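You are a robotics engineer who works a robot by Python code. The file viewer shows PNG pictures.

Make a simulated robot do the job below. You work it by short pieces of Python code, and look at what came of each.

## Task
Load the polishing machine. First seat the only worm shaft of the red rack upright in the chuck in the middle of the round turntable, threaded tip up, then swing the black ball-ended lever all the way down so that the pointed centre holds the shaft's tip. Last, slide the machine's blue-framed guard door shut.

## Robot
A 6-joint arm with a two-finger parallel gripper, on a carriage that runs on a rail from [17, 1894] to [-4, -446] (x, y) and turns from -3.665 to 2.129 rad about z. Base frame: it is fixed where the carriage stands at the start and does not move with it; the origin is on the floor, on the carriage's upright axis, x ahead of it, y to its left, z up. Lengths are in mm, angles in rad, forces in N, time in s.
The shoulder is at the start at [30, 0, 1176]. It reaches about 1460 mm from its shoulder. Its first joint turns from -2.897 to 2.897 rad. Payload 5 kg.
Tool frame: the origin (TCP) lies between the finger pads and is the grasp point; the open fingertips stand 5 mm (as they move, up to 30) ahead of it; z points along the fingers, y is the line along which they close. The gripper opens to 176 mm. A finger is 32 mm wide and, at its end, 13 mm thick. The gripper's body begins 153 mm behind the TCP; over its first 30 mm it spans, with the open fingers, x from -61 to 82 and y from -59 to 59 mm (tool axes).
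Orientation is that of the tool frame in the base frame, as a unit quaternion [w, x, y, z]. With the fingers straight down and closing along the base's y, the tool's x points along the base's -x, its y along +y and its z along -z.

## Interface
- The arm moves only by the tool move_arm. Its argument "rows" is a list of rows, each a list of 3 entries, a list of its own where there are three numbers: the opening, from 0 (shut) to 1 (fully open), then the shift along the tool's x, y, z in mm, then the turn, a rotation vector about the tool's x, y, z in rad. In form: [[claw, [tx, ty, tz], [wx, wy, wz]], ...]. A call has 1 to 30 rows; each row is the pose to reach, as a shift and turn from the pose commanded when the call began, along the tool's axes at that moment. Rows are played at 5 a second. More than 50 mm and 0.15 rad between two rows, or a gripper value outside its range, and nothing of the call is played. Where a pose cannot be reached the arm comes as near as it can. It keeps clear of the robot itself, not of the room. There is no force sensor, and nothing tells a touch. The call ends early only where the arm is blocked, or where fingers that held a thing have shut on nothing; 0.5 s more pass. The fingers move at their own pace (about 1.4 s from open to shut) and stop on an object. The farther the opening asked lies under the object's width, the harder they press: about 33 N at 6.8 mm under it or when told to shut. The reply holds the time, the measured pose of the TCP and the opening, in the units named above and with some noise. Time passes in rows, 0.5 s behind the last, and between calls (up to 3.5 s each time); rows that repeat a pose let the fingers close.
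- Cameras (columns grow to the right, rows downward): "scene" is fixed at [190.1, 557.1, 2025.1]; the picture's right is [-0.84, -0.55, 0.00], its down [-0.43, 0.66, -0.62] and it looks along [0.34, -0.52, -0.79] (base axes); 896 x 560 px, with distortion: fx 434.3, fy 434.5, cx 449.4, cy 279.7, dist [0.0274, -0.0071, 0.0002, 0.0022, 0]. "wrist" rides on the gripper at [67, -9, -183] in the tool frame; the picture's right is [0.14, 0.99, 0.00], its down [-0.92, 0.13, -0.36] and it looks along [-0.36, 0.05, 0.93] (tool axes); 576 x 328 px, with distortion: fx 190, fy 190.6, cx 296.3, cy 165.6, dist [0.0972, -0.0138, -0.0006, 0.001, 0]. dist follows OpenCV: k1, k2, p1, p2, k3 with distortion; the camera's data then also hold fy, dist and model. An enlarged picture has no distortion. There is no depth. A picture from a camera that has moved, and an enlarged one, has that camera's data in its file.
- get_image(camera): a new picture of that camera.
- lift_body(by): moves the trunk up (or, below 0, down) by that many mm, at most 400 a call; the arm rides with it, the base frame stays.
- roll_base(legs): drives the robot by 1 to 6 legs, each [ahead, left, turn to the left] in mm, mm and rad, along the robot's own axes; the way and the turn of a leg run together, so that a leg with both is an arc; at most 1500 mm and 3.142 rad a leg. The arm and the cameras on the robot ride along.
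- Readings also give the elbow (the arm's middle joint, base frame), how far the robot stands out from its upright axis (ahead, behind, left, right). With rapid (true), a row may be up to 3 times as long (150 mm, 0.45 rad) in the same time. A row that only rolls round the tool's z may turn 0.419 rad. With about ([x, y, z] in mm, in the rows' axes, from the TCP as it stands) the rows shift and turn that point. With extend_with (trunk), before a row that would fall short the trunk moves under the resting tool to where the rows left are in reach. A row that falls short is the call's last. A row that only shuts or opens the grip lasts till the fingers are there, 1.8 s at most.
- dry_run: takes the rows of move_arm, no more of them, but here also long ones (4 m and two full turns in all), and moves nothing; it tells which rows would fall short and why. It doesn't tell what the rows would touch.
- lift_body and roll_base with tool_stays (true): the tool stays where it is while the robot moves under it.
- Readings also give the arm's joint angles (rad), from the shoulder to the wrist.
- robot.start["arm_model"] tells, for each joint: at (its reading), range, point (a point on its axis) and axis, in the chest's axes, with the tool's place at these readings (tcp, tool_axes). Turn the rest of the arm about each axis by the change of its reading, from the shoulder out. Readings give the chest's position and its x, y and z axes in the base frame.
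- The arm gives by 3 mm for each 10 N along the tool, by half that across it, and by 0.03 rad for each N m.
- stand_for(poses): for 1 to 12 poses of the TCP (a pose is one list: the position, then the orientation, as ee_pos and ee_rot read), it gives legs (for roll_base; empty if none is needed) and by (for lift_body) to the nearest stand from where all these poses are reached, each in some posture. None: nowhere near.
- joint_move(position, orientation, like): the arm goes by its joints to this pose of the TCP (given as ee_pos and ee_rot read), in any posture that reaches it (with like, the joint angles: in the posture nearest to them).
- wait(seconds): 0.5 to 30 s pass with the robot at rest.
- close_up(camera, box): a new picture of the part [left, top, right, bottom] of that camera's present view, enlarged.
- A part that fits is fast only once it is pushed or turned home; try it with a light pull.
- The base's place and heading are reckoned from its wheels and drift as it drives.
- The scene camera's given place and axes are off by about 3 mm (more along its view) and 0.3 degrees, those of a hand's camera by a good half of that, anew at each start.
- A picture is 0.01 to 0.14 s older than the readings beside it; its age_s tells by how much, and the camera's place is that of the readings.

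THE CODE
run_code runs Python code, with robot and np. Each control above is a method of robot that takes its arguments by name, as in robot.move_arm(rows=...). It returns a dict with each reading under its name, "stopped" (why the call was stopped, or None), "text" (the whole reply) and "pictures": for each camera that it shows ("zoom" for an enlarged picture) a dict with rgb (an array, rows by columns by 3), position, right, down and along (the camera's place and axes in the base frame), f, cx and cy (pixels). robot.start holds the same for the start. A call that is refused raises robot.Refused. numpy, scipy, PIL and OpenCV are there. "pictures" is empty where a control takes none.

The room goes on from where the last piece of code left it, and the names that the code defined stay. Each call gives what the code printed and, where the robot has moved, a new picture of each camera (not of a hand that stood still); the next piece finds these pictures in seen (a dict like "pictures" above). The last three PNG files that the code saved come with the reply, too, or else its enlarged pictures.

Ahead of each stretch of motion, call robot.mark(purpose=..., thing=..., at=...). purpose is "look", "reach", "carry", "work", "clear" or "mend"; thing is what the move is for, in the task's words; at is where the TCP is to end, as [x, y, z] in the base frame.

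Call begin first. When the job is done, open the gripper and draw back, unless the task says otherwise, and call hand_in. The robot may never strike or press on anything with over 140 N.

Request:
begin()

```text
The code runs in /workdir/runs/start0.
t: 0.0
ee_pos: [464.3, -243.4, 1630.9]
ee_rot: [0.0, 0.0, 1.0, 0.0]
finger_gap: 176.0
joint angles: [0.511, 0.0, 0.0, 1.368, 0.0, 1.773, -0.511]
elbow: [69.2, -22.6, 1823.6]
trunk travel left (down, up): [-143.0, 207.0]
robot x, y, heading: [-0.1, -3.1, 0.0]
stands out: [525.0, 247.0, 2125.0, 677.0]
chest position: [-0.6, -0.5, 1175.9]
chest axes: [[1.0, 0.0, 0.0], [0.0, 1.0, 0.0], [0.0, 0.0, 1.0]]
at 0 s; pictures: scene, wrist
```

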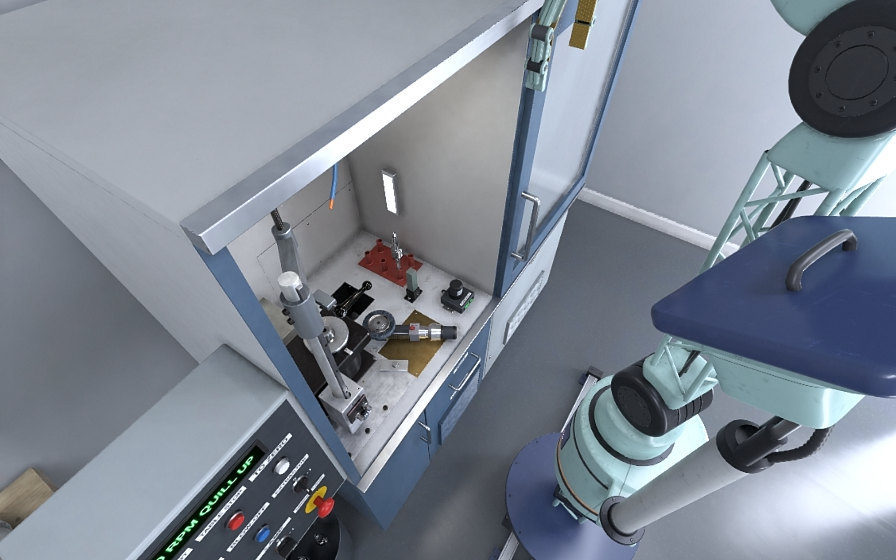

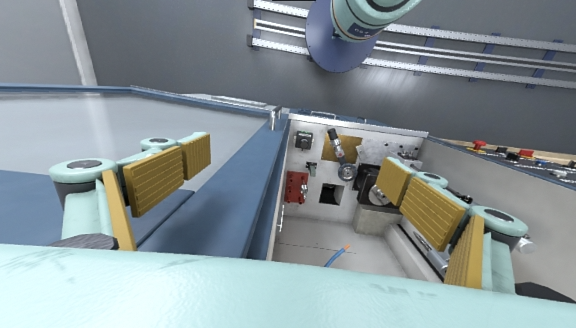

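```python
import json
from PIL import Image
print(robot.start.keys())
print(json.dumps(robot.start["arm_model"], default=str))
for k,v in robot.start["pictures"].items():
    print(k, {a:b for a,b in v.items() if a!='rgb'})
def save(p,name): Image.fromarray(np.asarray(p['rgb']).astype(np.uint8)).save(name)
r=robot.close_up(camera="scene", box=[250,190,490,440]); z0=r['pictures']['zoom']; save(z0,'z0.png'); print({a:b for a,b in z0.items() if a!='rgb'}, z0['rgb'].shape)
r=robot.close_up(camera="scene", box=[345,220,445,310]); z1=r['pictures']['zoom']; save(z1,'z1.png')
r=robot.close_up(camera="scene", box=[265,250,405,390]); z2=r['pictures']['zoom']; save(z2,'z2.png')
```

```text
dict_keys(['stopped', 'text', 't', 'ee_pos', 'ee_rot', 'finger_gap', 'joint angles', 'elbow', 'trunk travel left (down, up)', 'robot x, y, heading', 'stands out', 'chest position', 'chest axes', 'pictures', 'arm_model'])
{"at": [0.51103, 0.0007, 0.0, 1.36764, -0.00017, 1.77325, -0.51103], "range": [[-2.86234, 2.86234], [-1.46608, 2.05949], [0.0, 0.0], [0.03491, 2.56563], [-2.86234, 2.86234], [-2.00713, 2.00713], [-3.00197, 3.00197]], "point": [[30.0, 0.0, -178.0], [30.0, 0.0, 0.0], [30.1, -0.1, 194.9], [69.7, -22.3, 649.6], [190.4, -90.0, 723.9], [463.7, -243.2, 788.2], [463.7, -243.2, 718.2]], "axis": [[0.0, 0.0, -1.0], [0.4891, 0.8722, 0.0], [0.0, 0.0, 0.0], [0.4891, 0.8722, 0.0], [0.8544, -0.4791, 0.2011], [0.4891, 0.8722, -0.0001], [-0.0001, 0.0, -1.0]], "slides": [false, false, false, false, false, false, false], "tcp": [463.7, -243.2, 455.2], "tool_axes": [[-1.0, 0.0001, 0.0001], [0.0001, 1.0, 0.0], [-0.0001, 0.0, -1.0]]}
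scene {'position': array([ 190.1,  557.1, 2025.1]), 'right': array([-0.8384, -0.5451,  0.    ]), 'down': array([-0.4283,  0.6587, -0.6186]), 'along': array([ 0.3372, -0.5186, -0.7857]), 'f': 434.3, 'cx': 449.4, 'cy': 279.7, 'fy': 434.5, 'dist': array([ 0.0274, -0.0071,  0.0002,  0.0022,  0.    ]), 'model': 'radial', 'age_s': 0.028}
wrist {'position': array([ 395.4, -251.5, 1815.4]), 'right': array([-1.380e-01,  9.904e-01, -5.000e-04]), 'down': array([0.9227, 0.1288, 0.3633]), 'along': array([ 0.3598,  0.0497, -0.9317]), 'f': 190.0, 'cx': 296.3, 'cy': 165.6, 'fy': 190.6, 'dist': array([ 0.0972, -0.0138, -0.0006,  0.001 ,  0.    ]), 'model': 'radial', 'age_s': 0.035}
{'position': array([ 190.1,  557.1, 2025.1]), 'right': array([-0.8384, -0.5451,  0.    ]), 'down': array([-0.4283,  0.6587, -0.6186]), 'along': array([ 0.3372, -0.5186, -0.7857]), 'f': 981.5, 'cx': 626.9, 'cy': 202.3, 'age_s': 0.028} (563, 896, 3)
at 0 s; pictures: z0.png, z1.png, z2.png
```

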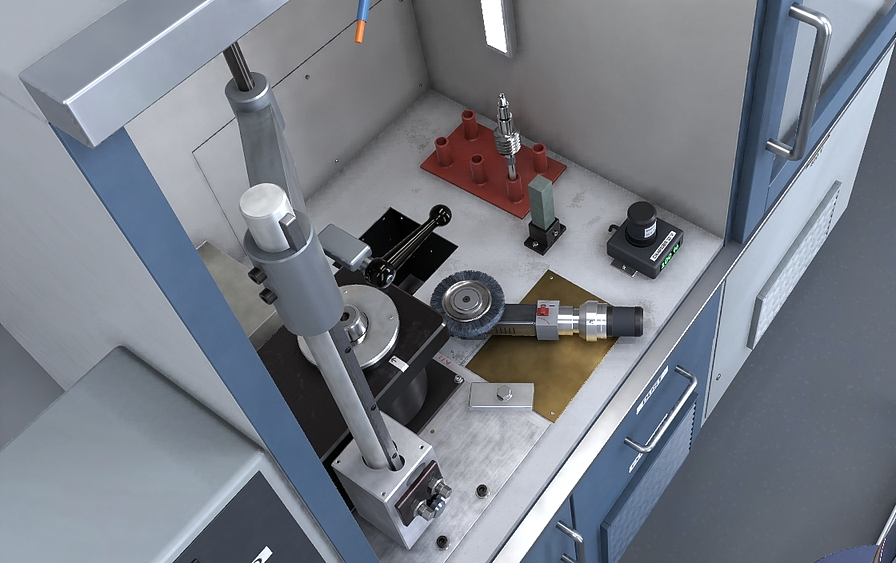

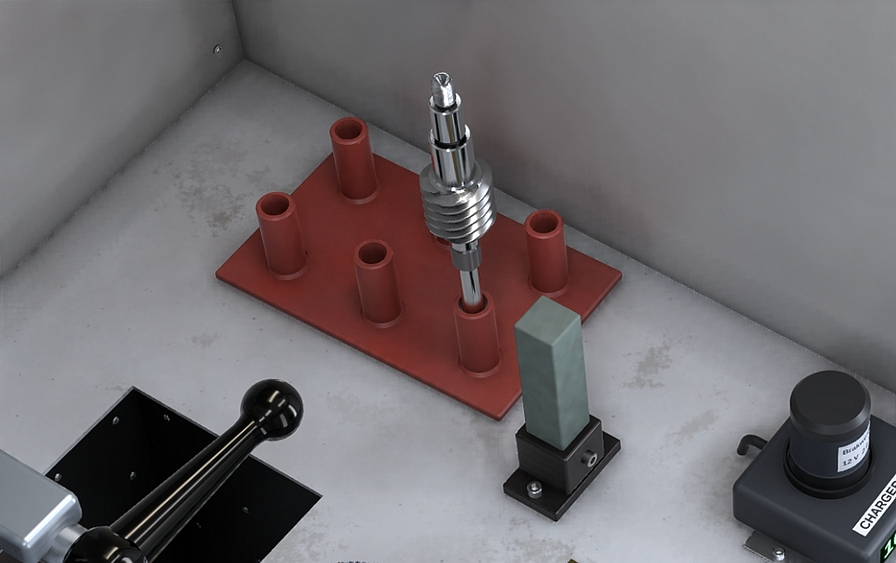

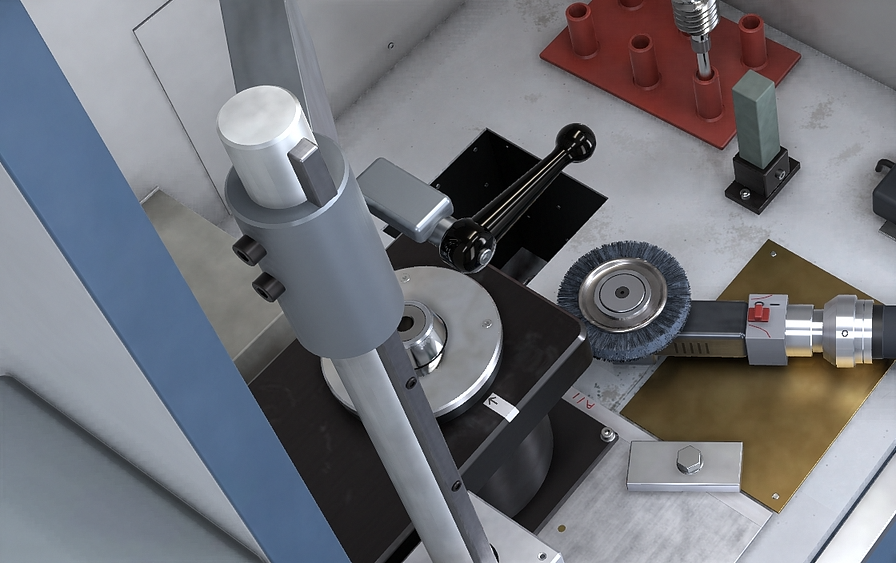

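```python
def cam(p): return {a:b for a,b in p.items() if a!='rgb'}
r=robot.close_up(camera="wrist", box=[260,100,440,260]); w0=r['pictures']['zoom']; save(w0,'w0.png'); print(cam(w0), w0['rgb'].shape)
r=robot.close_up(camera="wrist", box=[275,150,345,215]); w1=r['pictures']['zoom']; save(w1,'w1.png'); print(cam(w1))
r=robot.close_up(camera="wrist", box=[335,150,425,240]); w2=r['pictures']['zoom']; save(w2,'w2.png'); print(cam(w2))
```

```text
{'position': array([ 395.4, -251.5, 1815.4]), 'right': array([-1.380e-01,  9.904e-01, -5.000e-04]), 'down': array([0.9227, 0.1288, 0.3633]), 'along': array([ 0.3598,  0.0497, -0.9317]), 'f': 396.8, 'cx': 182.7, 'cy': 134.5, 'age_s': 0.035} (326, 576, 3)
{'position': array([ 395.4, -251.5, 1815.4]), 'right': array([-1.380e-01,  9.904e-01, -5.000e-04]), 'down': array([0.9227, 0.1288, 0.3633]), 'along': array([ 0.3598,  0.0497, -0.9317]), 'f': 961.6, 'cx': 219.4, 'cy': 78.6, 'age_s': 0.035}
{'position': array([ 395.4, -251.5, 1815.4]), 'right': array([-1.380e-01,  9.904e-01, -5.000e-04]), 'down': array([0.9227, 0.1288, 0.3633]), 'along': array([ 0.3598,  0.0497, -0.9317]), 'f': 701.9, 'cx': -10.5, 'cy': 57.1, 'age_s': 0.035}
at 0 s; pictures: w0.png, w1.png, w2.png
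```

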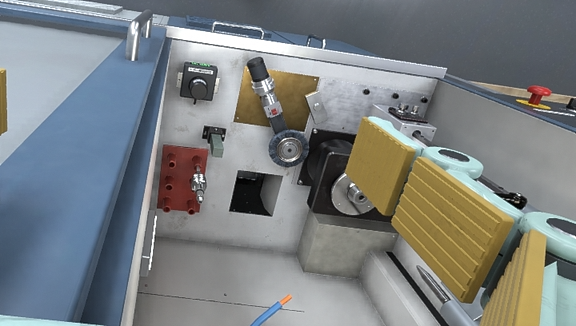

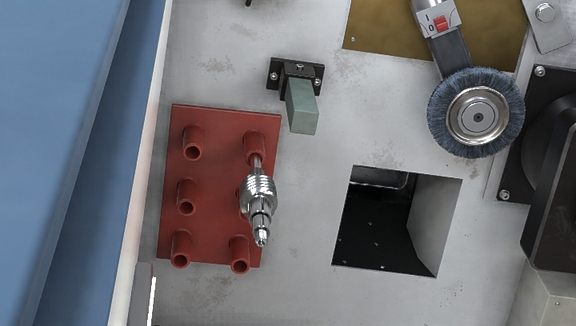

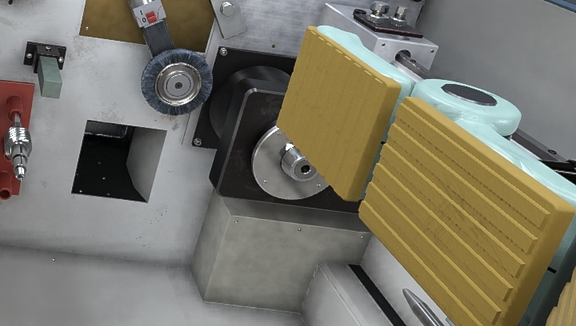

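```python
import cv2
from scipy.spatial.transform import Rotation as Rot
def ray(p,u,v):
    if 'dist' in p and p.get('dist') is not None:
        K=np.array([[p['f'],0,p['cx']],[0,p.get('fy',p['f']),p['cy']],[0,0,1]])
        x,y=cv2.undistortPoints(np.array([[[u,v]]],float),K,np.array(p['dist'],float))[0,0]
    else:
        x=(u-p['cx'])/p['f']; y=(v-p['cy'])/p.get('fy',p['f'])
    d=x*np.array(p['right'])+y*np.array(p['down'])+np.array(p['along'])
    return np.array(p['position'],float), d/np.linalg.norm(d)
def tri(*obs):
    A=np.zeros((3,3));b=np.zeros(3);rs=[]
    for p,u,v in obs:
        o,d=ray(p,u,v);M=np.eye(3)-np.outer(d,d);A+=M;b+=M@o;rs.append((o,M))
    X=np.linalg.solve(A,b)
    return X.round(1),[round(float(np.linalg.norm(M@(X-o))),1) for o,M in rs]
def onz(p,u,v,z):
    o,d=ray(p,u,v);return (o+d*(z-o[2])/d[2]).round(1)
def onplane(p,u,v,n,c):
    o,d=ray(p,u,v);n=np.array(n,float);return (o+d*(c-n@o)/(n@d)).round(1)
def proj(p,X):
    X=np.array(X,float)-p['position'];c=np.array([X@p['right'],X@p['down'],X@p['along']])
    if 'dist' in p and p.get('dist') is not None:
        K=np.array([[p['f'],0,p['cx']],[0,p.get('fy',p['f']),p['cy']],[0,0,1]])
        return cv2.projectPoints(c[None],np.zeros(3),np.zeros(3),K,np.array(p['dist'],float))[0][0,0].round(1)
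    return np.array([p['cx']+p['f']*c[0]/c[2],p['cy']+p.get('fy',p['f'])*c[1]/c[2]]).round(1)
def zoom(camn,box,name):
    z=robot.close_up(camera=camn,box=[int(b) for b in box])['pictures']['zoom'];save(z,name);return z
print('tip',tri((z1,441,78),(w1,261,242)))
print('tube shaft',tri((z1,473,303),(w1,256,154)))
print('tube a',tri((z1,544,222),(w1,192,151)))
print('tube b',tri((z1,348,129),(w1,180,260)))
print('tube c',tri((z1,275,205),(w1,240,266)))
print('rack corners',tri((z1,501,417),(w1,281,114)),tri((z1,621,274),(w1,172,104)),tri((z1,216,273),(w1,260,267)))
print('hole',tri((z1,134,387),(w1,332,265)),tri((z1,322,495),(w1,353,165)))
print('stone top',tri((z1,547,320),(w1,304,123)))
print('brush',tri((z2,622,292),(w1,478,117)))
print('chuck',tri((z2,404,323),(w2,305,168)))
z3=zoom('scene',[300,300,375,360],'z3.png')
w3=zoom('wrist',[360,175,410,215],'w3.png')
z4=zoom('scene',[470,150,600,310],'z4.png')
```

```text
tip (array([ 851.9, -149.7, 1047.6]), [5.0, 5.0])
tube shaft (array([ 848.3, -148.6,  873.8]), [7.2, 7.2])
tube a (array([ 852.8, -218.2,  873.3]), [5.6, 5.6])
tube b (array([ 991.2, -214.4,  872.3]), [5.4, 5.4])
tube c (array([ 989. , -145.6,  872.6]), [5.0, 5.0])
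rack corners (array([ 817.2, -123.1,  822.8]), [5.4, 5.4]) (array([ 822.9, -246.1,  820.3]), [5.2, 5.2]) (array([1017.8, -116.1,  823.7]), [5.2, 5.2])
hole (array([1005.9,  -29.8,  818.1]), [4.7, 4.7]) (array([870.5, -29.8, 817.6]), [4.6, 4.6])
stone top (array([ 770.2, -115.2,  947.8]), [4.4, 4.4])
brush (array([760.7,  71.5, 896.7]), [4.9, 4.9])
chuck (array([ 807. ,  221.9, 1015.3]), [5.2, 5.2])
at 0 s; pictures: z3.png, w3.png, z4.png
```

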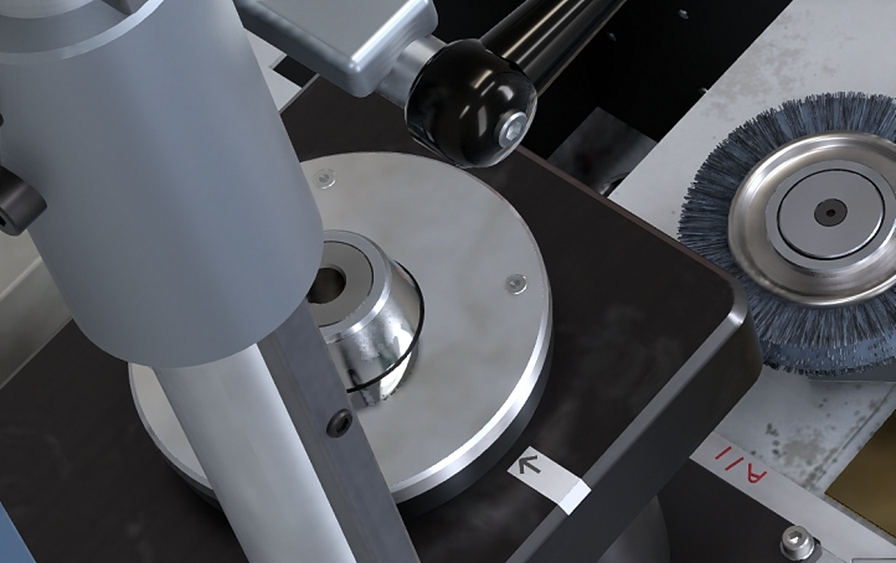

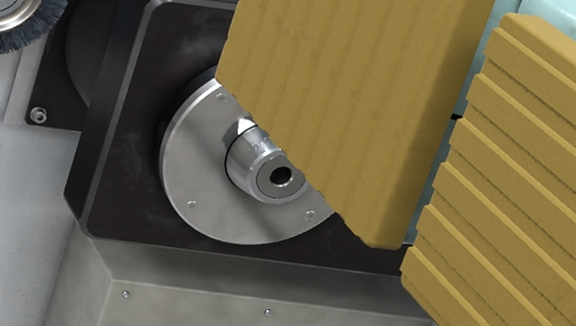

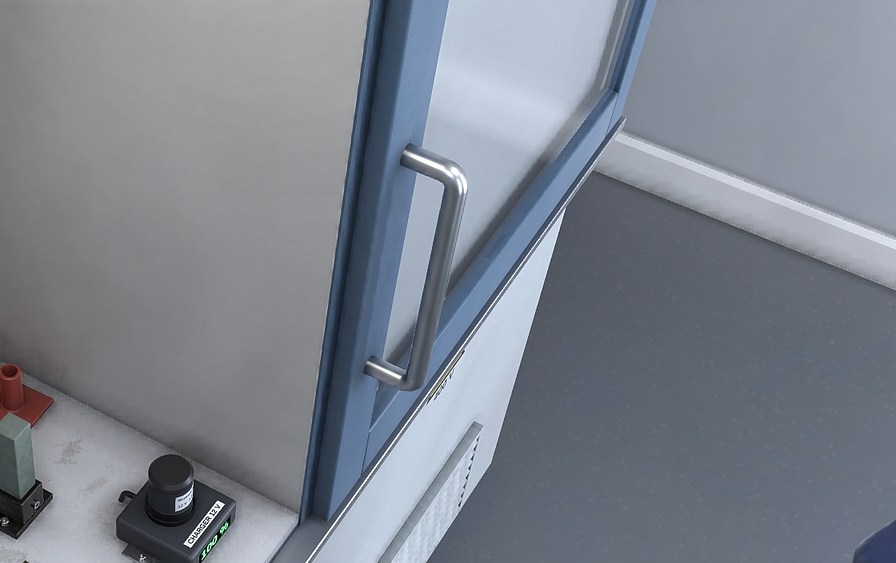

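```python
z5=zoom('scene',[230,190,390,330],'z5.png')
w4=zoom('wrist',[380,140,576,328],'w4.png')
w5=zoom('wrist',[230,85,330,145],'w5.png')
```

```text
at 0 s; pictures: z5.png, w4.png, w5.png
```

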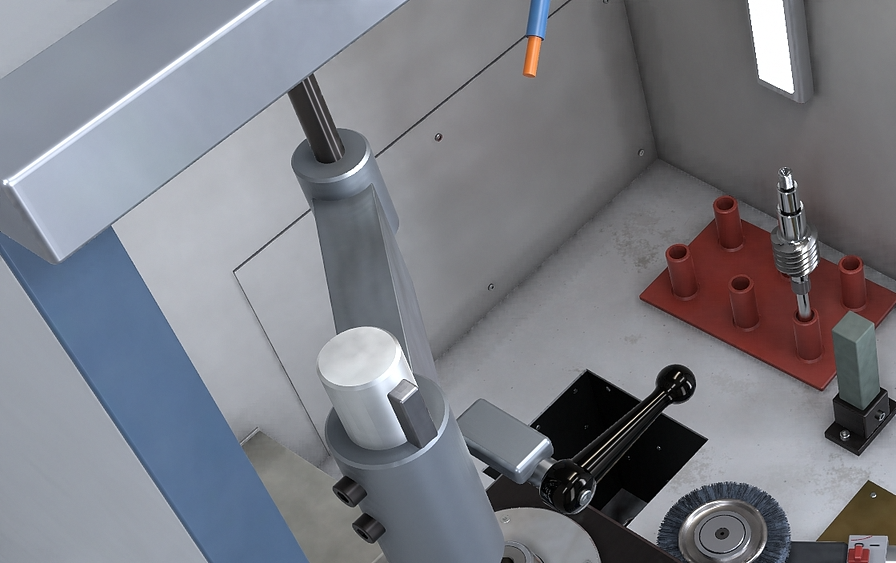

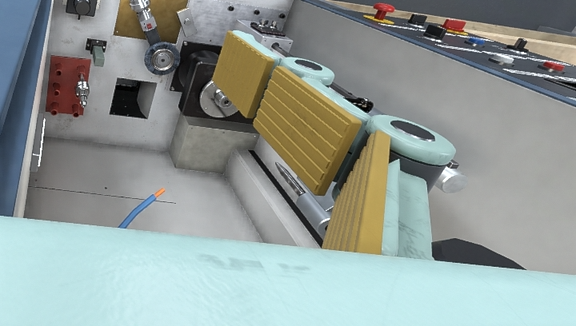

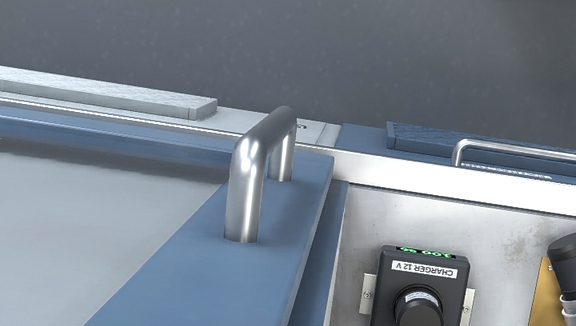

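```python
S0=robot.start['pictures']['scene'];W0=robot.start['pictures']['wrist']
print('handle top root',tri((z4,406,155),(w5,240,236)))
print('handle bot root',tri((z4,369,367),(w5,280,177)))
print('handle top corner',tri((z4,456,175),(w5,247,148)))
print('handle bot corner',tri((z4,414,381),(w5,286,114)))
print('column top',tri((z5,358,355),(w4,455,184)))
print('nozzle',tri((z5,529,76),(w4,164,190)))
print('chuck',tri((z3,324,285),(w3,281,176)))
print('sill corner', tri((z4,299,515),(w5,349,184)))
for nm,(u,v) in dict(backcorner=(432,89),frontright=(724,238),frontleft=(470,560)).items(): print(nm,onz(z0,u,v,818))
print('sill',onz(S0,362,485,820),onz(S0,497,297,820))
for nm,(u,v) in dict(ball=(576,142),hub=(468,245)).items():
    print(nm,[onz(z2,u,v,z) for z in (1200,1250,1300,1350,1400,1450)])
print('quill top',[onz(z5,330,158,z) for z in (1350,1400,1450,1500)])
w6=zoom('wrist',[400,210,480,290],'w6.png')
w7=zoom('wrist',[440,175,490,220],'w7.png')
z6=zoom('scene',[130,0,640,320],'z6.png')
```

```text
handle top root (array([ 513.4, -309.3, 1247.6]), [4.4, 4.4])
handle bot root (array([ 513.6, -308.5, 1004.8]), [4.4, 4.4])
handle top corner (array([ 469. , -309.1, 1248.7]), [6.4, 6.4])
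handle bot corner (array([ 468.5, -307.8, 1014.6]), [5.9, 5.9])
column top (array([ 671.8,  319.8, 1438.8]), [3.7, 3.7])
nozzle (array([ 906.4,   18.8, 1249.1]), [3.5, 3.5])
chuck (array([ 807.2,  222.2, 1016. ]), [4.2, 4.2])
sill corner (array([ 538.3, -257.6,  820.9]), [5.7, 5.7])
backcorner [1124.8 -264.9  818. ]
frontright [ 546.6 -262.2  818. ]
frontleft [566.3 328.6 818. ]
sill [530.8 445.2 820. ] [ 529.7 -264.   820. ]
ball [array([ 700.5,  134.4, 1200. ]), array([ 669.6,  160. , 1250. ]), array([ 638.6,  185.6, 1300. ]), array([ 607.7,  211.2, 1350. ]), array([ 576.8,  236.9, 1400. ]), array([ 545.8,  262.5, 1450. ])]
hub [array([ 704.5,  224.9, 1200. ]), array([ 673.3,  245. , 1250. ]), array([ 642.1,  265.1, 1300. ]), array([ 611. ,  285.3, 1350. ]), array([ 579.8,  305.4, 1400. ]), array([ 548.6,  325.5, 1450. ])]
quill top [array([ 863.1,  194.3, 1350. ]), array([ 813.3,  221.2, 1400. ]), array([ 763.4,  248.1, 1450. ]), array([ 713.6,  274.9, 1500. ])]
at 0 s; pictures: w6.png, w7.png, z6.png
```

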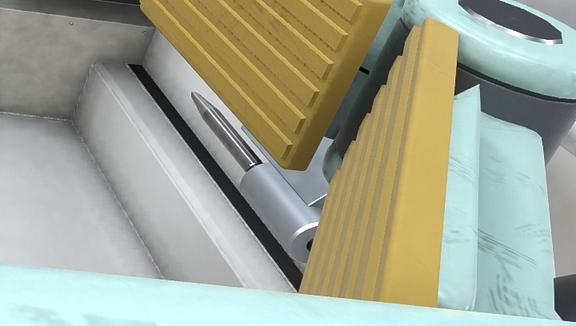

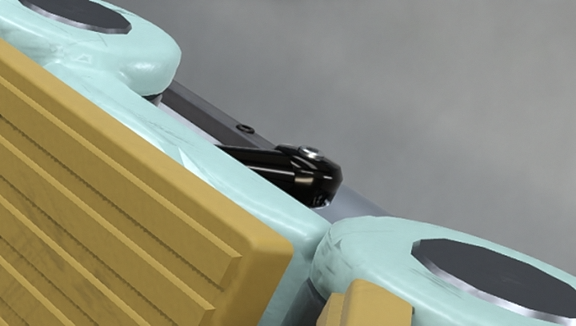

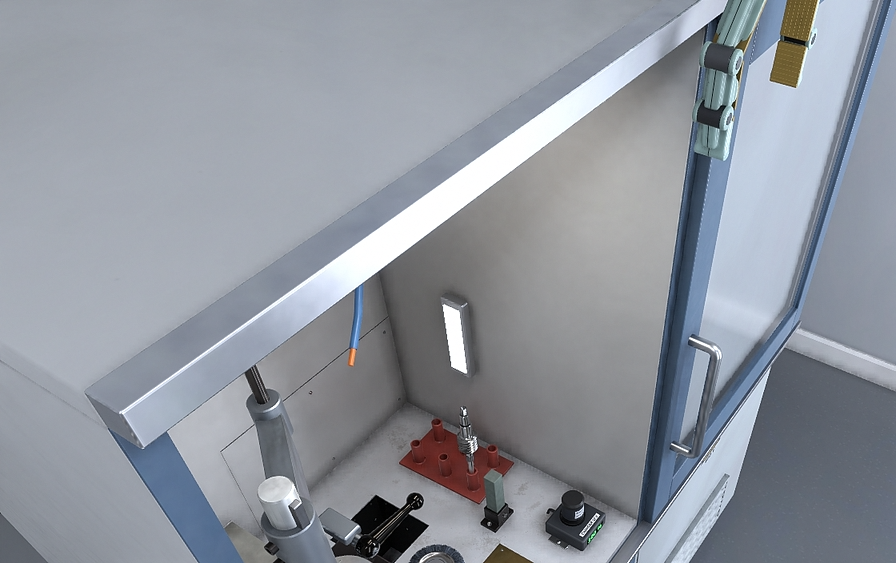

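```python
print('hub screw',tri((z3,514,128),(w7,310,151)))
print('hub ctr',tri((z3,470,103),(w7,311,176)))
def online(p,u,v,xy):
    o,d=ray(p,u,v);t=(np.array(xy)-o[:2])@d[:2]/(d[:2]@d[:2]);return (o+t*d).round(1)
print('centre tip',online(w6,193,92,(807,222)))
print('quill housing bottom',online(w6,258,180,(807,222)))
print('quill housing top',online(w6,318,245,(807,222)))
print('lintel low front-left',onplane(z6,143,448,[1,0,0],505), onplane(z6,123,414,[1,0,0],505), onplane(z6,700,30,[1,0,0],505))
print('left post',onplane(z6,167,433,[1,0,0],540),onplane(z6,112,435,[1,0,0],540),onplane(S0,362,478,[1,0,0],540))
print('door edge',onplane(z4,330,520,[1,0,0],513),onplane(z4,412,0,[1,0,0],513))
# shaft profile heights
for nm,(u,v) in dict(tip=(441,77),step1=(445,101),step2=(450,137),wormtop=(455,176),wormbot=(462,222),hextop=(465,244),hexbot=(468,264),tubetop=(473,303),tubebot=(479,362)).items():
    print(nm,online(z1,u,v,(851,-149)))
print([ (proj(z1,[851,-149,z])) for z in (823,873,1047)])
z7=zoom('scene',[375,225,420,275],'z7.png')
w8=zoom('wrist',[290,172,316,204],'w8.png')
```

```text
hub screw (array([ 618.2,  270.6, 1312.6]), [3.7, 3.7])
hub ctr (array([ 627.5,  272.4, 1316.2]), [4.0, 4.0])
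centre tip [ 804.7  224.  1245.3]
quill housing bottom [ 807.7  221.4 1340.9]
quill housing top [ 804.8  223.9 1401. ]
lintel low front-left [ 505.   457.2 1735.6] [ 505.   456.5 1759.4] [ 505.  -162.9 1729.9]
left post [ 540.   430.5 1701.6] [ 540.   455.8 1723.1] [540.  433.  825.6]
door edge [ 513.  -260.7  831.5] [ 513.  -258.9 1418.1]
tip [ 853.6 -146.6 1054.6]
step1 [ 853.4 -146.8 1037.4]
step2 [ 853.4 -146.7 1011.1]
wormtop [ 853.6 -146.5  981.8]
wormbot [ 853.5 -146.7  945.7]
hextop [ 853.5 -146.6  928. ]
hexbot [ 853.5 -146.7  911.6]
tubetop [ 853.7 -146.5  878.8]
tubebot [ 854.6 -145.6  827.1]
[array([488.4, 365.3]), array([480.6, 308.8]), array([449.6,  86.8])]
at 0 s; pictures: z7.png, w8.png
```

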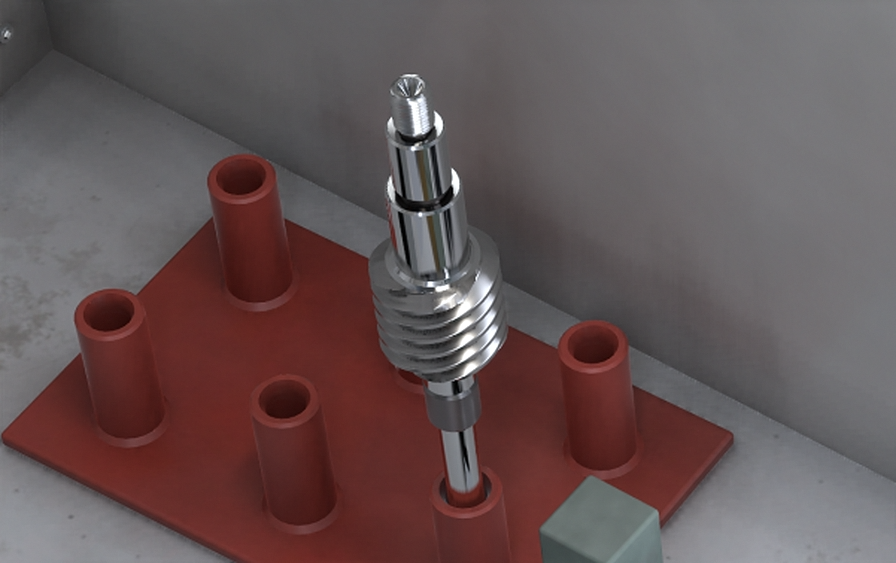

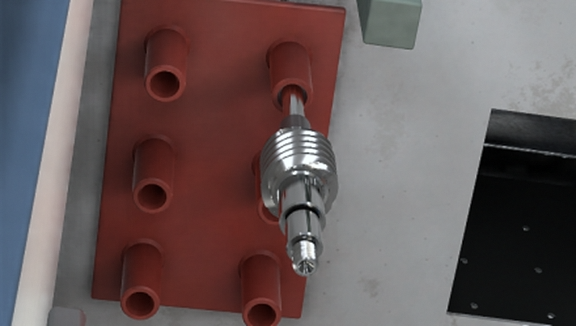

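```python
from scipy.optimize import least_squares
from scipy.spatial.transform import Slerp
AM=robot.start['arm_model'];q0=np.array(AM['at']);PT=np.array(AM['point']);AX=np.array(AM['axis']);RG=np.array(AM['range'])
def fk(q,chest=(-0.6,-0.5,1175.9)):
    R=np.eye(3);t=np.zeros(3);pts=[]
    for i in range(7):
        pts.append(R@PT[i]+t)
        if i==2: continue
        Ri=Rot.from_rotvec(AX[i]/np.linalg.norm(AX[i])*(q[i]-q0[i])).as_matrix()
        t=t+R@(PT[i]-Ri@PT[i]);R=R@Ri
    return R@np.array(AM['tcp'])+t+chest, R@np.array(AM['tool_axes']).T, np.array(pts)+chest
IDX=[0,1,3,4,5,6]
def ik(p,R,qi,chest=(-0.6,-0.5,1175.9)):
    def f(x):
        q=np.zeros(7);q[IDX]=x;pp,RR,_=fk(q,chest);return np.r_[pp-p,300*Rot.from_matrix(RR@R.T).as_rotvec()]
    s=least_squares(f,np.clip(np.array(qi)[IDX],RG[IDX,0]+1e-4,RG[IDX,1]-1e-4),bounds=(RG[IDX,0],RG[IDX,1]));q=np.zeros(7);q[IDX]=s.x;return q,np.linalg.norm(s.fun)
def ori(yaw,pitch,roll=0):
    # pitch: degrees below horizontal; camera under the hand at roll 0
    R0=np.array([[0,0,1],[0,1,0],[-1,0,0]],float)
    return Rot.from_euler('z',yaw,degrees=True).as_matrix()@Rot.from_euler('y',pitch,degrees=True).as_matrix()@R0@Rot.from_euler('z',roll,degrees=True).as_matrix()
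print(ori(0,90).round(2))
print('charger top',tri((z4,171,470),(w0,200,91)))
print('gearbox',[onz(z2,u,v,1326) for u,v in [(358,183),(383,158),(450,198),(420,230)]])
print('track',[onz(z4,u,v,830) for u,v in [(313,560),(623,121)]],[onz(S0,u,v,830) for u,v in [(364,491),(357,486)]])
o,d=ray(S0,856,73);e=np.array([69.2,-22.6,1823.6]);a=AX[3]
s=np.linalg.lstsq(np.c_[d,-a],e-o,rcond=None);print('elbow half width',s[0],s[1])
for ch in (1175.9,1040):
  chest=(-0.6,-0.5,ch)
  for nm,p,R in [('pick',(851,-149,960),ori(-8,21)),('lift',(851,-149,1040),ori(-8,21)),('over',(807,222,1156),ori(35,21)),('seat',(807,222,1100),ori(35,21)),('lever',(628,190,1316),ori(0,0,90)),('lever',(628,190,1316),ori(0,0,-90)),('lever2',(628,272,1230),ori(0,0,0)),('door0',(469,-309,1180),ori(0,40)),('door1',(469,0,1180),ori(0,40)),('door2',(469,390,1180),ori(0,40))]:
    q,e_=ik(np.array(p,float),R,[0,0.5,0,2,0,-1,0],chest);pts=fk(q,chest)[2]
    print(ch,nm,q.round(2),round(e_,1),'elbow',pts[3].round(),'wrist',pts[5].round())
z8=zoom('scene',[560,0,896,560],'z8.png')
z9=zoom('scene',[130,380,400,560],'z9.png')
```

```text
[[-1.  0.  0.]
 [ 0.  1.  0.]
 [-0.  0. -1.]]
charger top (array([ 636.2, -177. ,  910.1]), [5.3, 5.3])
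gearbox [array([ 696.4,  277.4, 1326. ]), array([ 696.9,  259.3, 1326. ]), array([ 652.1,  259.5, 1326. ]), array([ 651.3,  281.7, 1326. ])]
track [array([ 504.4, -212.2,  830. ]), array([ 503.8, -971.3,  830. ])] [array([514.7, 454.1, 830. ]), array([537.1, 454.9, 830. ])]
elbow half width [574.3384594   57.26581085] [4.36265012]
1175.9 pick [ 0.2   0.89  0.    2.37 -0.06 -1.32 -0.01] 0.0 elbow [ 550. -107. 1552.] wrist [ 543. -106. 1079.]
1175.9 lift [ 0.2   0.73  0.    2.38 -0.06 -1.18  0.  ] 0.0 elbow [ 488.  -95. 1628.] wrist [ 543. -106. 1159.]
1175.9 over [-0.08  0.52  0.    2.36 -0.6  -0.98  0.16] 0.0 elbow [ 389.   30. 1718.] wrist [ 552.   44. 1275.]
1175.9 seat [-0.08  0.62  0.    2.38 -0.56 -1.08  0.08] 0.0 elbow [ 442.   34. 1679.] wrist [ 552.   44. 1219.]
1175.9 lever [-0.71  0.24  0.    2.57  0.87 -1.26  1.31] 64.6 elbow [ 183.  130. 1795.] wrist [ 331.  257. 1365.]
1175.9 lever [-0.71  0.24  0.    2.57  0.87 -1.26 -1.83] 64.6 elbow [ 183.  130. 1795.] wrist [ 331.  257. 1365.]
1175.9 lever2 [-0.85  0.54  0.    2.57  0.94 -1.53 -0.03] 41.9 elbow [ 277.  280. 1709.] wrist [ 317.  326. 1241.]
1175.9 door0 [ 1.03  0.14  0.    2.57 -1.48 -0.72  0.61] 12.7 elbow [ 100. -119. 1812.] wrist [ 222. -323. 1404.]
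1175.9 door1 [-0.   -0.15  0.    2.57 -0.03  0.11  0.04] 103.4 elbow [-2.400e+01 -1.000e+00  1.825e+03] wrist [3.220e+02 1.000e+00 1.503e+03]
1175.9 door2 [-1.13  0.22  0.    2.47  1.54 -0.77 -0.6 ] 0.0 elbow [ 110.  170. 1799.] wrist [ 214.  390. 1394.]
1040 pick [ 0.2   0.63  0.    2.38 -0.07 -1.07  0.01] 0.0 elbow [ 439.  -84. 1540.] wrist [ 543. -106. 1079.]
1040 lift [ 0.2   0.48  0.    2.36 -0.07 -0.9   0.02] 0.0 elbow [ 363.  -69. 1595.] wrist [ 543. -106. 1159.]
1040 over [-0.08  0.3   0.    2.28 -0.77 -0.74  0.41] 0.0 elbow [ 263.   19. 1648.] wrist [ 552.   44. 1275.]
1040 seat [-0.08  0.38  0.    2.32 -0.68 -0.84  0.29] 0.0 elbow [ 313.   23. 1626.] wrist [ 552.   44. 1219.]
1040 lever [-0.63 -0.02  0.    2.57  0.74 -1.09  1.18] 8.7 elbow [  57.   19. 1690.] wrist [ 299.  197. 1326.]
1040 lever [-0.63 -0.02  0.    2.57  0.74 -1.09 -1.96] 8.8 elbow [  57.   19. 1690.] wrist [ 299.  197. 1326.]
1040 lever2 [-0.81  0.22  0.    2.57  0.86 -1.32 -0.27] 10.6 elbow [ 159.  135. 1664.] wrist [ 300.  284. 1238.]
1040 door0 [ 1.03 -0.08  0.    2.43 -1.84 -0.75  1.11] 0.0 elbow [  25.    6. 1691.] wrist [ 214. -309. 1394.]
1040 door1 [-0.   -0.39  0.    2.57 -0.02  0.16  0.02] 27.4 elbow [-1.740e+02 -1.000e+00  1.659e+03] wrist [ 238.    0. 1427.]
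1040 door2 [-1.13  0.03  0.    2.31  1.9  -0.82 -1.1 ] 0.0 elbow [  56.   56. 1688.] wrist [ 214.  390. 1394.]
at 0 s; pictures: z8.png, z9.png
```

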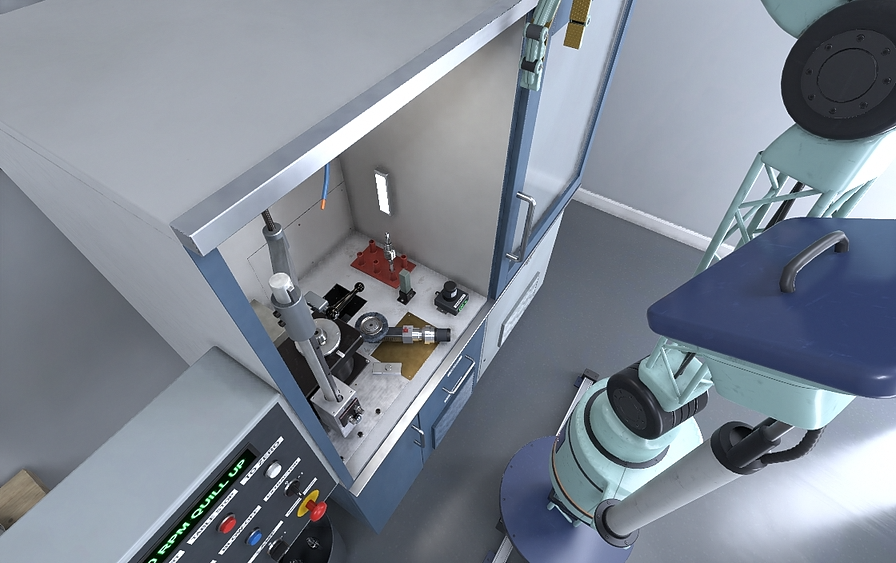

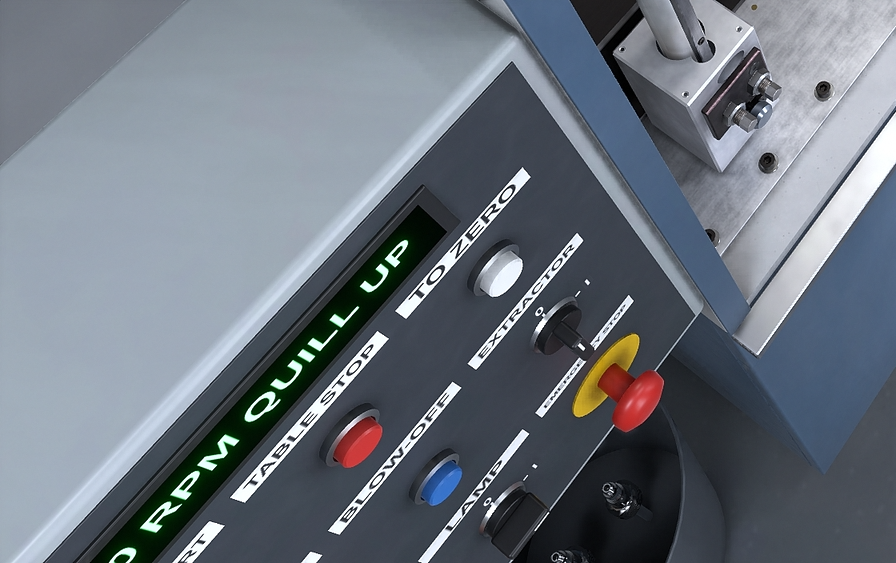

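```python
from scipy.interpolate import CubicSpline, PchipInterpolator
ST=dict(p=np.array(robot.start['ee_pos'],float),R=ori(0,90),g=1.0,q=np.array(robot.start['joint angles']),chest=np.array(robot.start['chest position'],float))
def quatR(q): return Rot.from_quat([q[1],q[2],q[3],q[0]]).as_matrix()
def Rquat(R): x=Rot.from_matrix(R).as_quat();return [x[3],x[0],x[1],x[2]]
def path(wps,v=32,w=0.09,start=None,nmin=2):
    s0=start or ST
    P=[s0['p']]+[np.array(a[0],float) for a in wps];Rs=[s0['R']]+[a[1] for a in wps];G=[s0['g']]+[a[2] for a in wps]
    V=[Rot.from_matrix(Rs[0].T@R).as_rotvec() for R in Rs]
    d=[max(np.linalg.norm(P[i+1]-P[i])/v,np.linalg.norm(Rot.from_matrix(Rs[i].T@Rs[i+1]).as_rotvec())/w,1e-3) for i in range(len(wps))]
    s=np.r_[0,np.cumsum(d)];f=PchipInterpolator(s,np.c_[np.array(P),np.array(V),np.array(G)])
    n=max(nmin,int(np.ceil(s[-1]+1.5)));k=np.arange(n);vel=np.minimum(1,np.minimum(k+1,n-k)/2.5);u=np.cumsum(vel)/vel.sum()*s[-1]
    return [(x[:3],Rs[0]@Rot.from_rotvec(x[3:6]).as_matrix(),float(np.clip(x[6],0,1))) for x in f(u)]
def torows(ps):
    return [[g,(ST['R'].T@(p-ST['p'])).tolist(),Rot.from_matrix(ST['R'].T@R).as_rotvec().tolist()] for p,R,g in ps]
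def upd(r):
    ST['q']=np.array(r['joint angles']);ST['chest']=np.array(r['chest position'],float);ST['last']=r
    print('t',r['t'],'stopped',r['stopped'],'pos',r['ee_pos'],'err',(np.array(r['ee_pos'])-ST['p']).round(1),'rot err',Rot.from_matrix(quatR(r['ee_rot'])@ST['R'].T).as_rotvec().round(4),'gap',r['finger_gap'],'q',r['joint angles'],'chest',r['chest position'])
def play(ps):
    r=robot.move_arm(rows=torows(ps));ST['p'],ST['R'],ST['g']=np.array(ps[-1][0],float),ps[-1][1],ps[-1][2];upd(r)
    if r['stopped']: print(r['text'])
    return r
BOX=dict(lintel=([498,-1000,1700],[1150,460,1765]),rwall=([510,-1000,0],[1150,-258,1765]),lwall=([535,430,0],[1150,900,1765]),floor=([500,-1000,0],[1150,460,832]),
 handle=([459,-319,995],[513,-299,1258]),stone=([755,-130,820],[785,-100,950]),charger=([590,-225,820],[680,-135,912]),grinder=([550,-60,820],[815,125,905]),
 table=([700,125,820],[900,330,985]),column=([635,283,820],[710,357,1440]),lever=([612,175,1300],[700,290,1335]),quill=([785,200,1335],[830,245,1500]),centre=([799,214,1245],[815,230,1340]),nozzle=([895,-60,1240],[1100,30,1700]),lamp=([880,-262,1020],[990,-235,1280]))
def boxd(X,b): return np.linalg.norm(np.maximum(np.maximum(np.array(b[0])-X,X-np.array(b[1])),0),axis=1)
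def grid(xs,ys,zs): return np.array(np.meshgrid(xs,ys,zs)).reshape(3,-1).T
def handpts(g):
    h=g*88;L=np.linspace;tip=5+25*np.sqrt(max(0,1-g*g))
    a=[grid(L(-16,16,3),[s*h,s*(h+13)],L(-35,tip,6)) for s in(-1,1)]
    a+=[grid(L(-22,22,3),s*L(h*0.5,max(h+35,65),4),L(-153,-40,8)) for s in(-1,1)]
    a+=[grid(L(-61,88,8),L(-59,59,7),L(-215,-153,4)),grid(L(-55,55,5),L(-55,55,5),L(-290,-215,4))]
    return np.vstack(a)
def check(ps,chest=None,q=None,skip=()):
    chest=ST['chest'] if chest is None else chest;q=ST['q'] if q is None else q;best={};emax=0;qs=[]
    for i,(p,R,g) in enumerate(ps):
        q,e=ik(p,R,q,chest);emax=max(e,emax);qs.append(q);J=fk(q,chest)[2]
        H=handpts(g)@R.T+p;A=np.vstack([np.linspace(J[1],J[3],10),np.linspace(J[3],J[4],3),np.linspace(J[4],J[5],8)])
        for k,b in BOX.items():
            if k in skip: continue
            for nm,d in (('hand',boxd(H,b).min()),('arm',boxd(A,b).min()-70)):
                if d<best.get(k,(1e9,))[0]: best[k]=(round(d),nm,i)
    qs=np.array(qs)
    print('n',len(ps),'ik',round(emax,1),'qend',q.round(2),'q4max',qs[:,3].max().round(2),'dqmax',np.abs(np.diff(qs,axis=0)).max().round(2),{k:v for k,v in best.items() if v[0]<70});return q
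gA=80/176
pA=path([((442,-165,1620),ori(2,78),0.75),((480,-90,1552),ori(6,62),0.55),((545,-60,1480),ori(8,48),gA)])
qA=check(pA)
print(robot.dry_run(rows=torows(pA))['text'])
def wristcam(p,R):
    c=dict(cam(W0));R0=quatR(robot.start['ee_rot']);p0=np.array(robot.start['ee_pos'])
    c['position']=p+R@np.array([67,-9,-183.])
    for k in('right','down','along'): c[k]=R@R0.T@W0[k]
    return c
for dz in (0,-135):
    c=wristcam(pA[-1][0]+[0,0,dz],pA[-1][1]);print([(n,proj(c,X)) for n,X in dict(ball=(628,190,1316),hub=(628,272,1316),tip=(807,222,1245),chuck=(807,222,1016),shaft=(851,-149,960)).items()])
RP=ori(-8,21);G0=np.array([851,-149,960.])
sB=dict(p=pA[-1][0]+[0,0,-135],R=pA[-1][1],g=gA)
pB=path([((660,-110,1110),ori(-4,28),gA),(G0-RP[:,2]*95+[0,0,8],RP,gA)],start=sB)
check(pB,chest=ST['chest']+[0,0,-135],q=qA)
```

```text
n 11 ik 0.0 qend [ 0.3  -0.31  0.    2.15  0.47  0.68 -0.71] q4max 2.15 dqmax 0.14 {'lintel': (20, 'hand', 0), 'rwall': (20, 'hand', 0)}
would fall short: row 1, 2, 3, 4, 5, 6, 7, 8, 9, 10, 11 (row 1: the arm would meet the robot's body; short by 13.0 mm and 0.035 rad; another posture of the arm reaches the last pose; with extend_with the robot looks for a place from which the rows are in reach)
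[('ball', array([417.7, 131.2])), ('hub', array([455.6, 139.6])), ('tip', array([373.5, 149.3])), ('chuck', array([368.6,  93.4])), ('shaft', array([264.5,  64.2]))]
[('ball', array([434. , 198.1])), ('hub', array([479.5, 206.9])), ('tip', array([378.1, 192.3])), ('chuck', array([371.2, 124.3])), ('shaft', array([257.9,  92.8]))]
n 15 ik 36.2 qend [ 0.3   0.48  0.    2.53  2.86  1.05 -3.  ] q4max 2.57 dqmax 0.56 {'rwall': (51, 'hand', 14), 'stone': (28, 'hand', 14), 'charger': (63, 'hand', 14)}
at 0 s; pictures: scene, wrist
```

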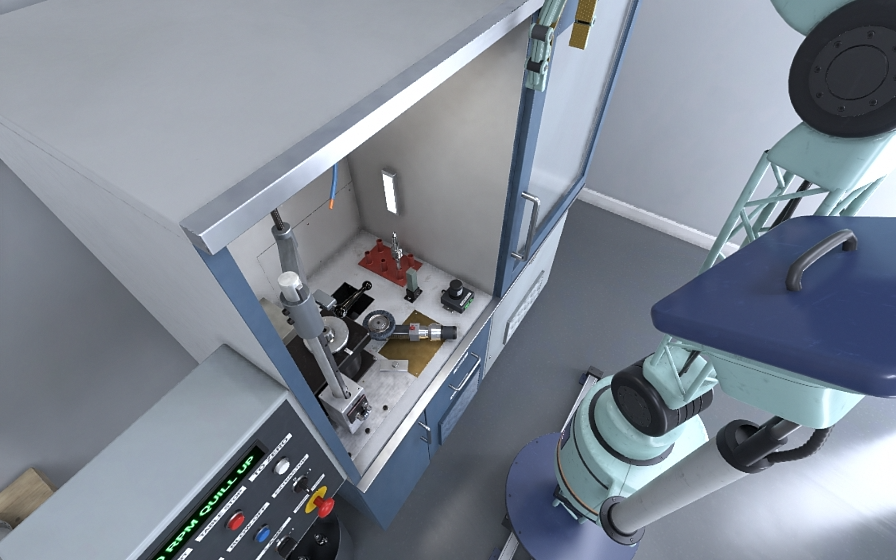

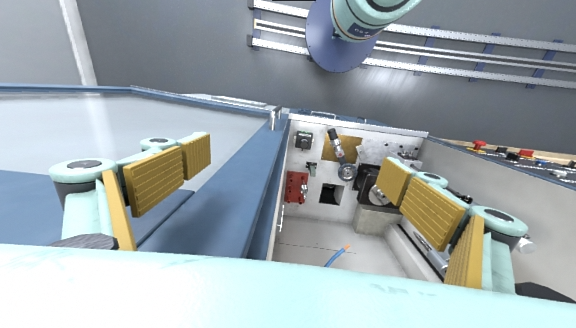

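```python
print([onz(S0,655,312,z) for z in (1400,1500,1600,1700)],[onz(S0,790,217,z) for z in (1400,1500,1600,1700)])
print([onz(S0,622,515,z) for z in (700,800,900,1000)],[onz(S0,750,445,z) for z in (1300,1400,1500)])
def jrows(qs,g=1.0): 
    return [(fk(q,ST['chest'])[0],fk(q,ST['chest'])[1],g) for q in qs]
for i,dq in [(0,0.3),(0,-0.3),(1,-0.2),(1,0.2),(3,0.3),(3,-0.3),(5,-0.3),(5,0.2),(4,0.3),(4,-0.3),(6,0.3)]:
    qs=[]
    for a in np.linspace(0,1,6)[1:]:
        q=q0.copy();q[i]+=a*dq;qs.append(q)
    print(i,dq,robot.dry_run(rows=torows(jrows(qs)))['text'])
```

```text
[array([ 124.1,   11.3, 1400. ]), array([ 134.7,   98.6, 1500. ]), array([ 145.2,  185.9, 1600. ]), array([ 155.8,  273.3, 1700. ])] [array([ -31.3, -366.9, 1400. ]), array([   4.2, -219. , 1500. ]), array([  39.6,  -71.2, 1600. ]), array([  75. ,   76.6, 1700. ])]
[array([-71.1, 106.3, 700. ]), array([-51.4, 140.3, 800. ]), array([-31.7, 174.4, 900. ]), array([ -12. ,  208.4, 1000. ])] [array([ -89.7,   99. , 1300. ]), array([ -51.1,  162.2, 1400. ]), array([ -12.5,  225.3, 1500. ])]
0 0.3 every row is in reach
0 -0.3 would fall short: row 1, 2, 3, 4, 5 (row 1: the arm would meet the robot's body; short by 5.0 mm and 0.017 rad; the last pose is in reach with the trunk moved by -100.0 mm; with extend_with the robot looks for a place from which the rows are in reach)
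1 -0.2 would fall short: row 1, 2, 3, 4, 5 (row 1: the arm would meet the robot's body; short by 25.0 mm and 0.035 rad; no clear posture reaches the last pose from here; it does with the tool turned by [-0.262, 0.0, -0.052] rad about the base axes; with extend_with the robot looks for a place from which the rows are in reach)
1 0.2 every row is in reach
3 0.3 every row is in reach
3 -0.3 every row is in reach
5 -0.3 every row is in reach
5 0.2 every row is in reach
4 0.3 every row is in reach
4 -0.3 every row is in reach
6 0.3 every row is in reach
at 0 s; pictures: scene, wrist
```

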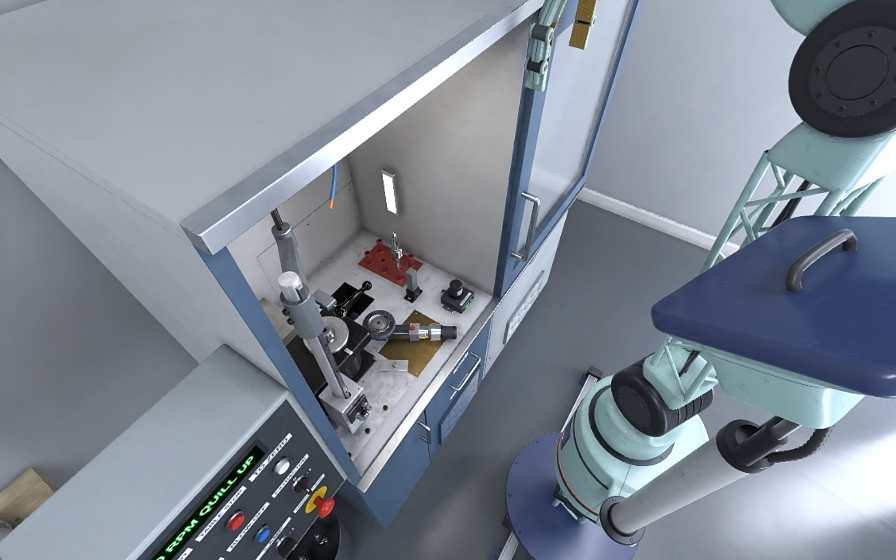

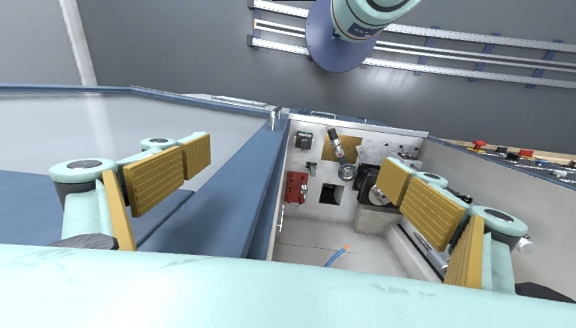

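```python
import re
def firstshort(rows):
    t=robot.dry_run(rows=rows)['text']
    m=re.search(r'fall short: row (\d+)',t);return (int(m.group(1))-1 if m else None),t
for q1 in (1.2,0.9,0.7,0.3,0.1,-0.1,-0.4,-0.7,-1.1):
    qs=[]
    qa=q0.copy();qa[1]=0.55;qb=qa.copy();qb[0]=q1
    qs+=list(np.linspace(q0,qa,4)[1:]);qs+=list(np.linspace(qa,qb,6)[1:])
    for q2 in np.arange(0.5,-0.51,-0.05):
        q=qb.copy();q[1]=q2;qs.append(q)
    i,t=firstshort(torows(jrows(qs)))
    print(q1,None if i is None else qs[i].round(2),t[t.find('('):][:110])
```

```text
1.2 [ 1.2  -0.05  0.    1.37 -0.    1.77 -0.51] (row 20: the arm would meet the robot's body; short by 7.0 mm and 0.017 rad; no clear posture reaches the last
0.9 [ 0.9  -0.05  0.    1.37 -0.    1.77 -0.51] (row 20: the arm would meet the robot's body; short by 13.0 mm and 0.017 rad; the last pose is in reach with t
0.7 [ 0.7  -0.05  0.    1.37 -0.    1.77 -0.51] (row 20: the arm would meet the robot's body; short by 22.0 mm and 0.035 rad; another posture of the arm reach
0.3 [ 0.3   0.    0.    1.37 -0.    1.77 -0.51] (row 19: the arm would meet the robot's body; short by 15.0 mm and 0.017 rad; another posture of the arm reach
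0.1 [ 0.1   0.05  0.    1.37 -0.    1.77 -0.51] (row 18: the arm would meet the robot's body; short by 6.0 mm and 0.0 rad; another posture of the arm reaches 
-0.1 [-0.1   0.05  0.    1.37 -0.    1.77 -0.51] (row 18: the arm would meet the robot's body; short by 29.0 mm and 0.052 rad; another posture of the arm reach
-0.4 [-0.4   0.1   0.    1.37 -0.    1.77 -0.51] (row 17: the arm would meet the robot's body; short by 34.0 mm and 0.052 rad; another posture of the arm reach
-0.7 [-0.7   0.25  0.    1.37 -0.    1.77 -0.51] (row 14: the arm would meet the robot's body; short by 13.0 mm and 0.017 rad; another posture of the arm reach
-1.1 [-1.1   0.55  0.    1.37 -0.    1.77 -0.51] (row 8: the arm would meet the robot's body; short by 43.0 mm and 0.07 rad; another posture of the arm reaches
at 0 s; pictures: scene, wrist
```

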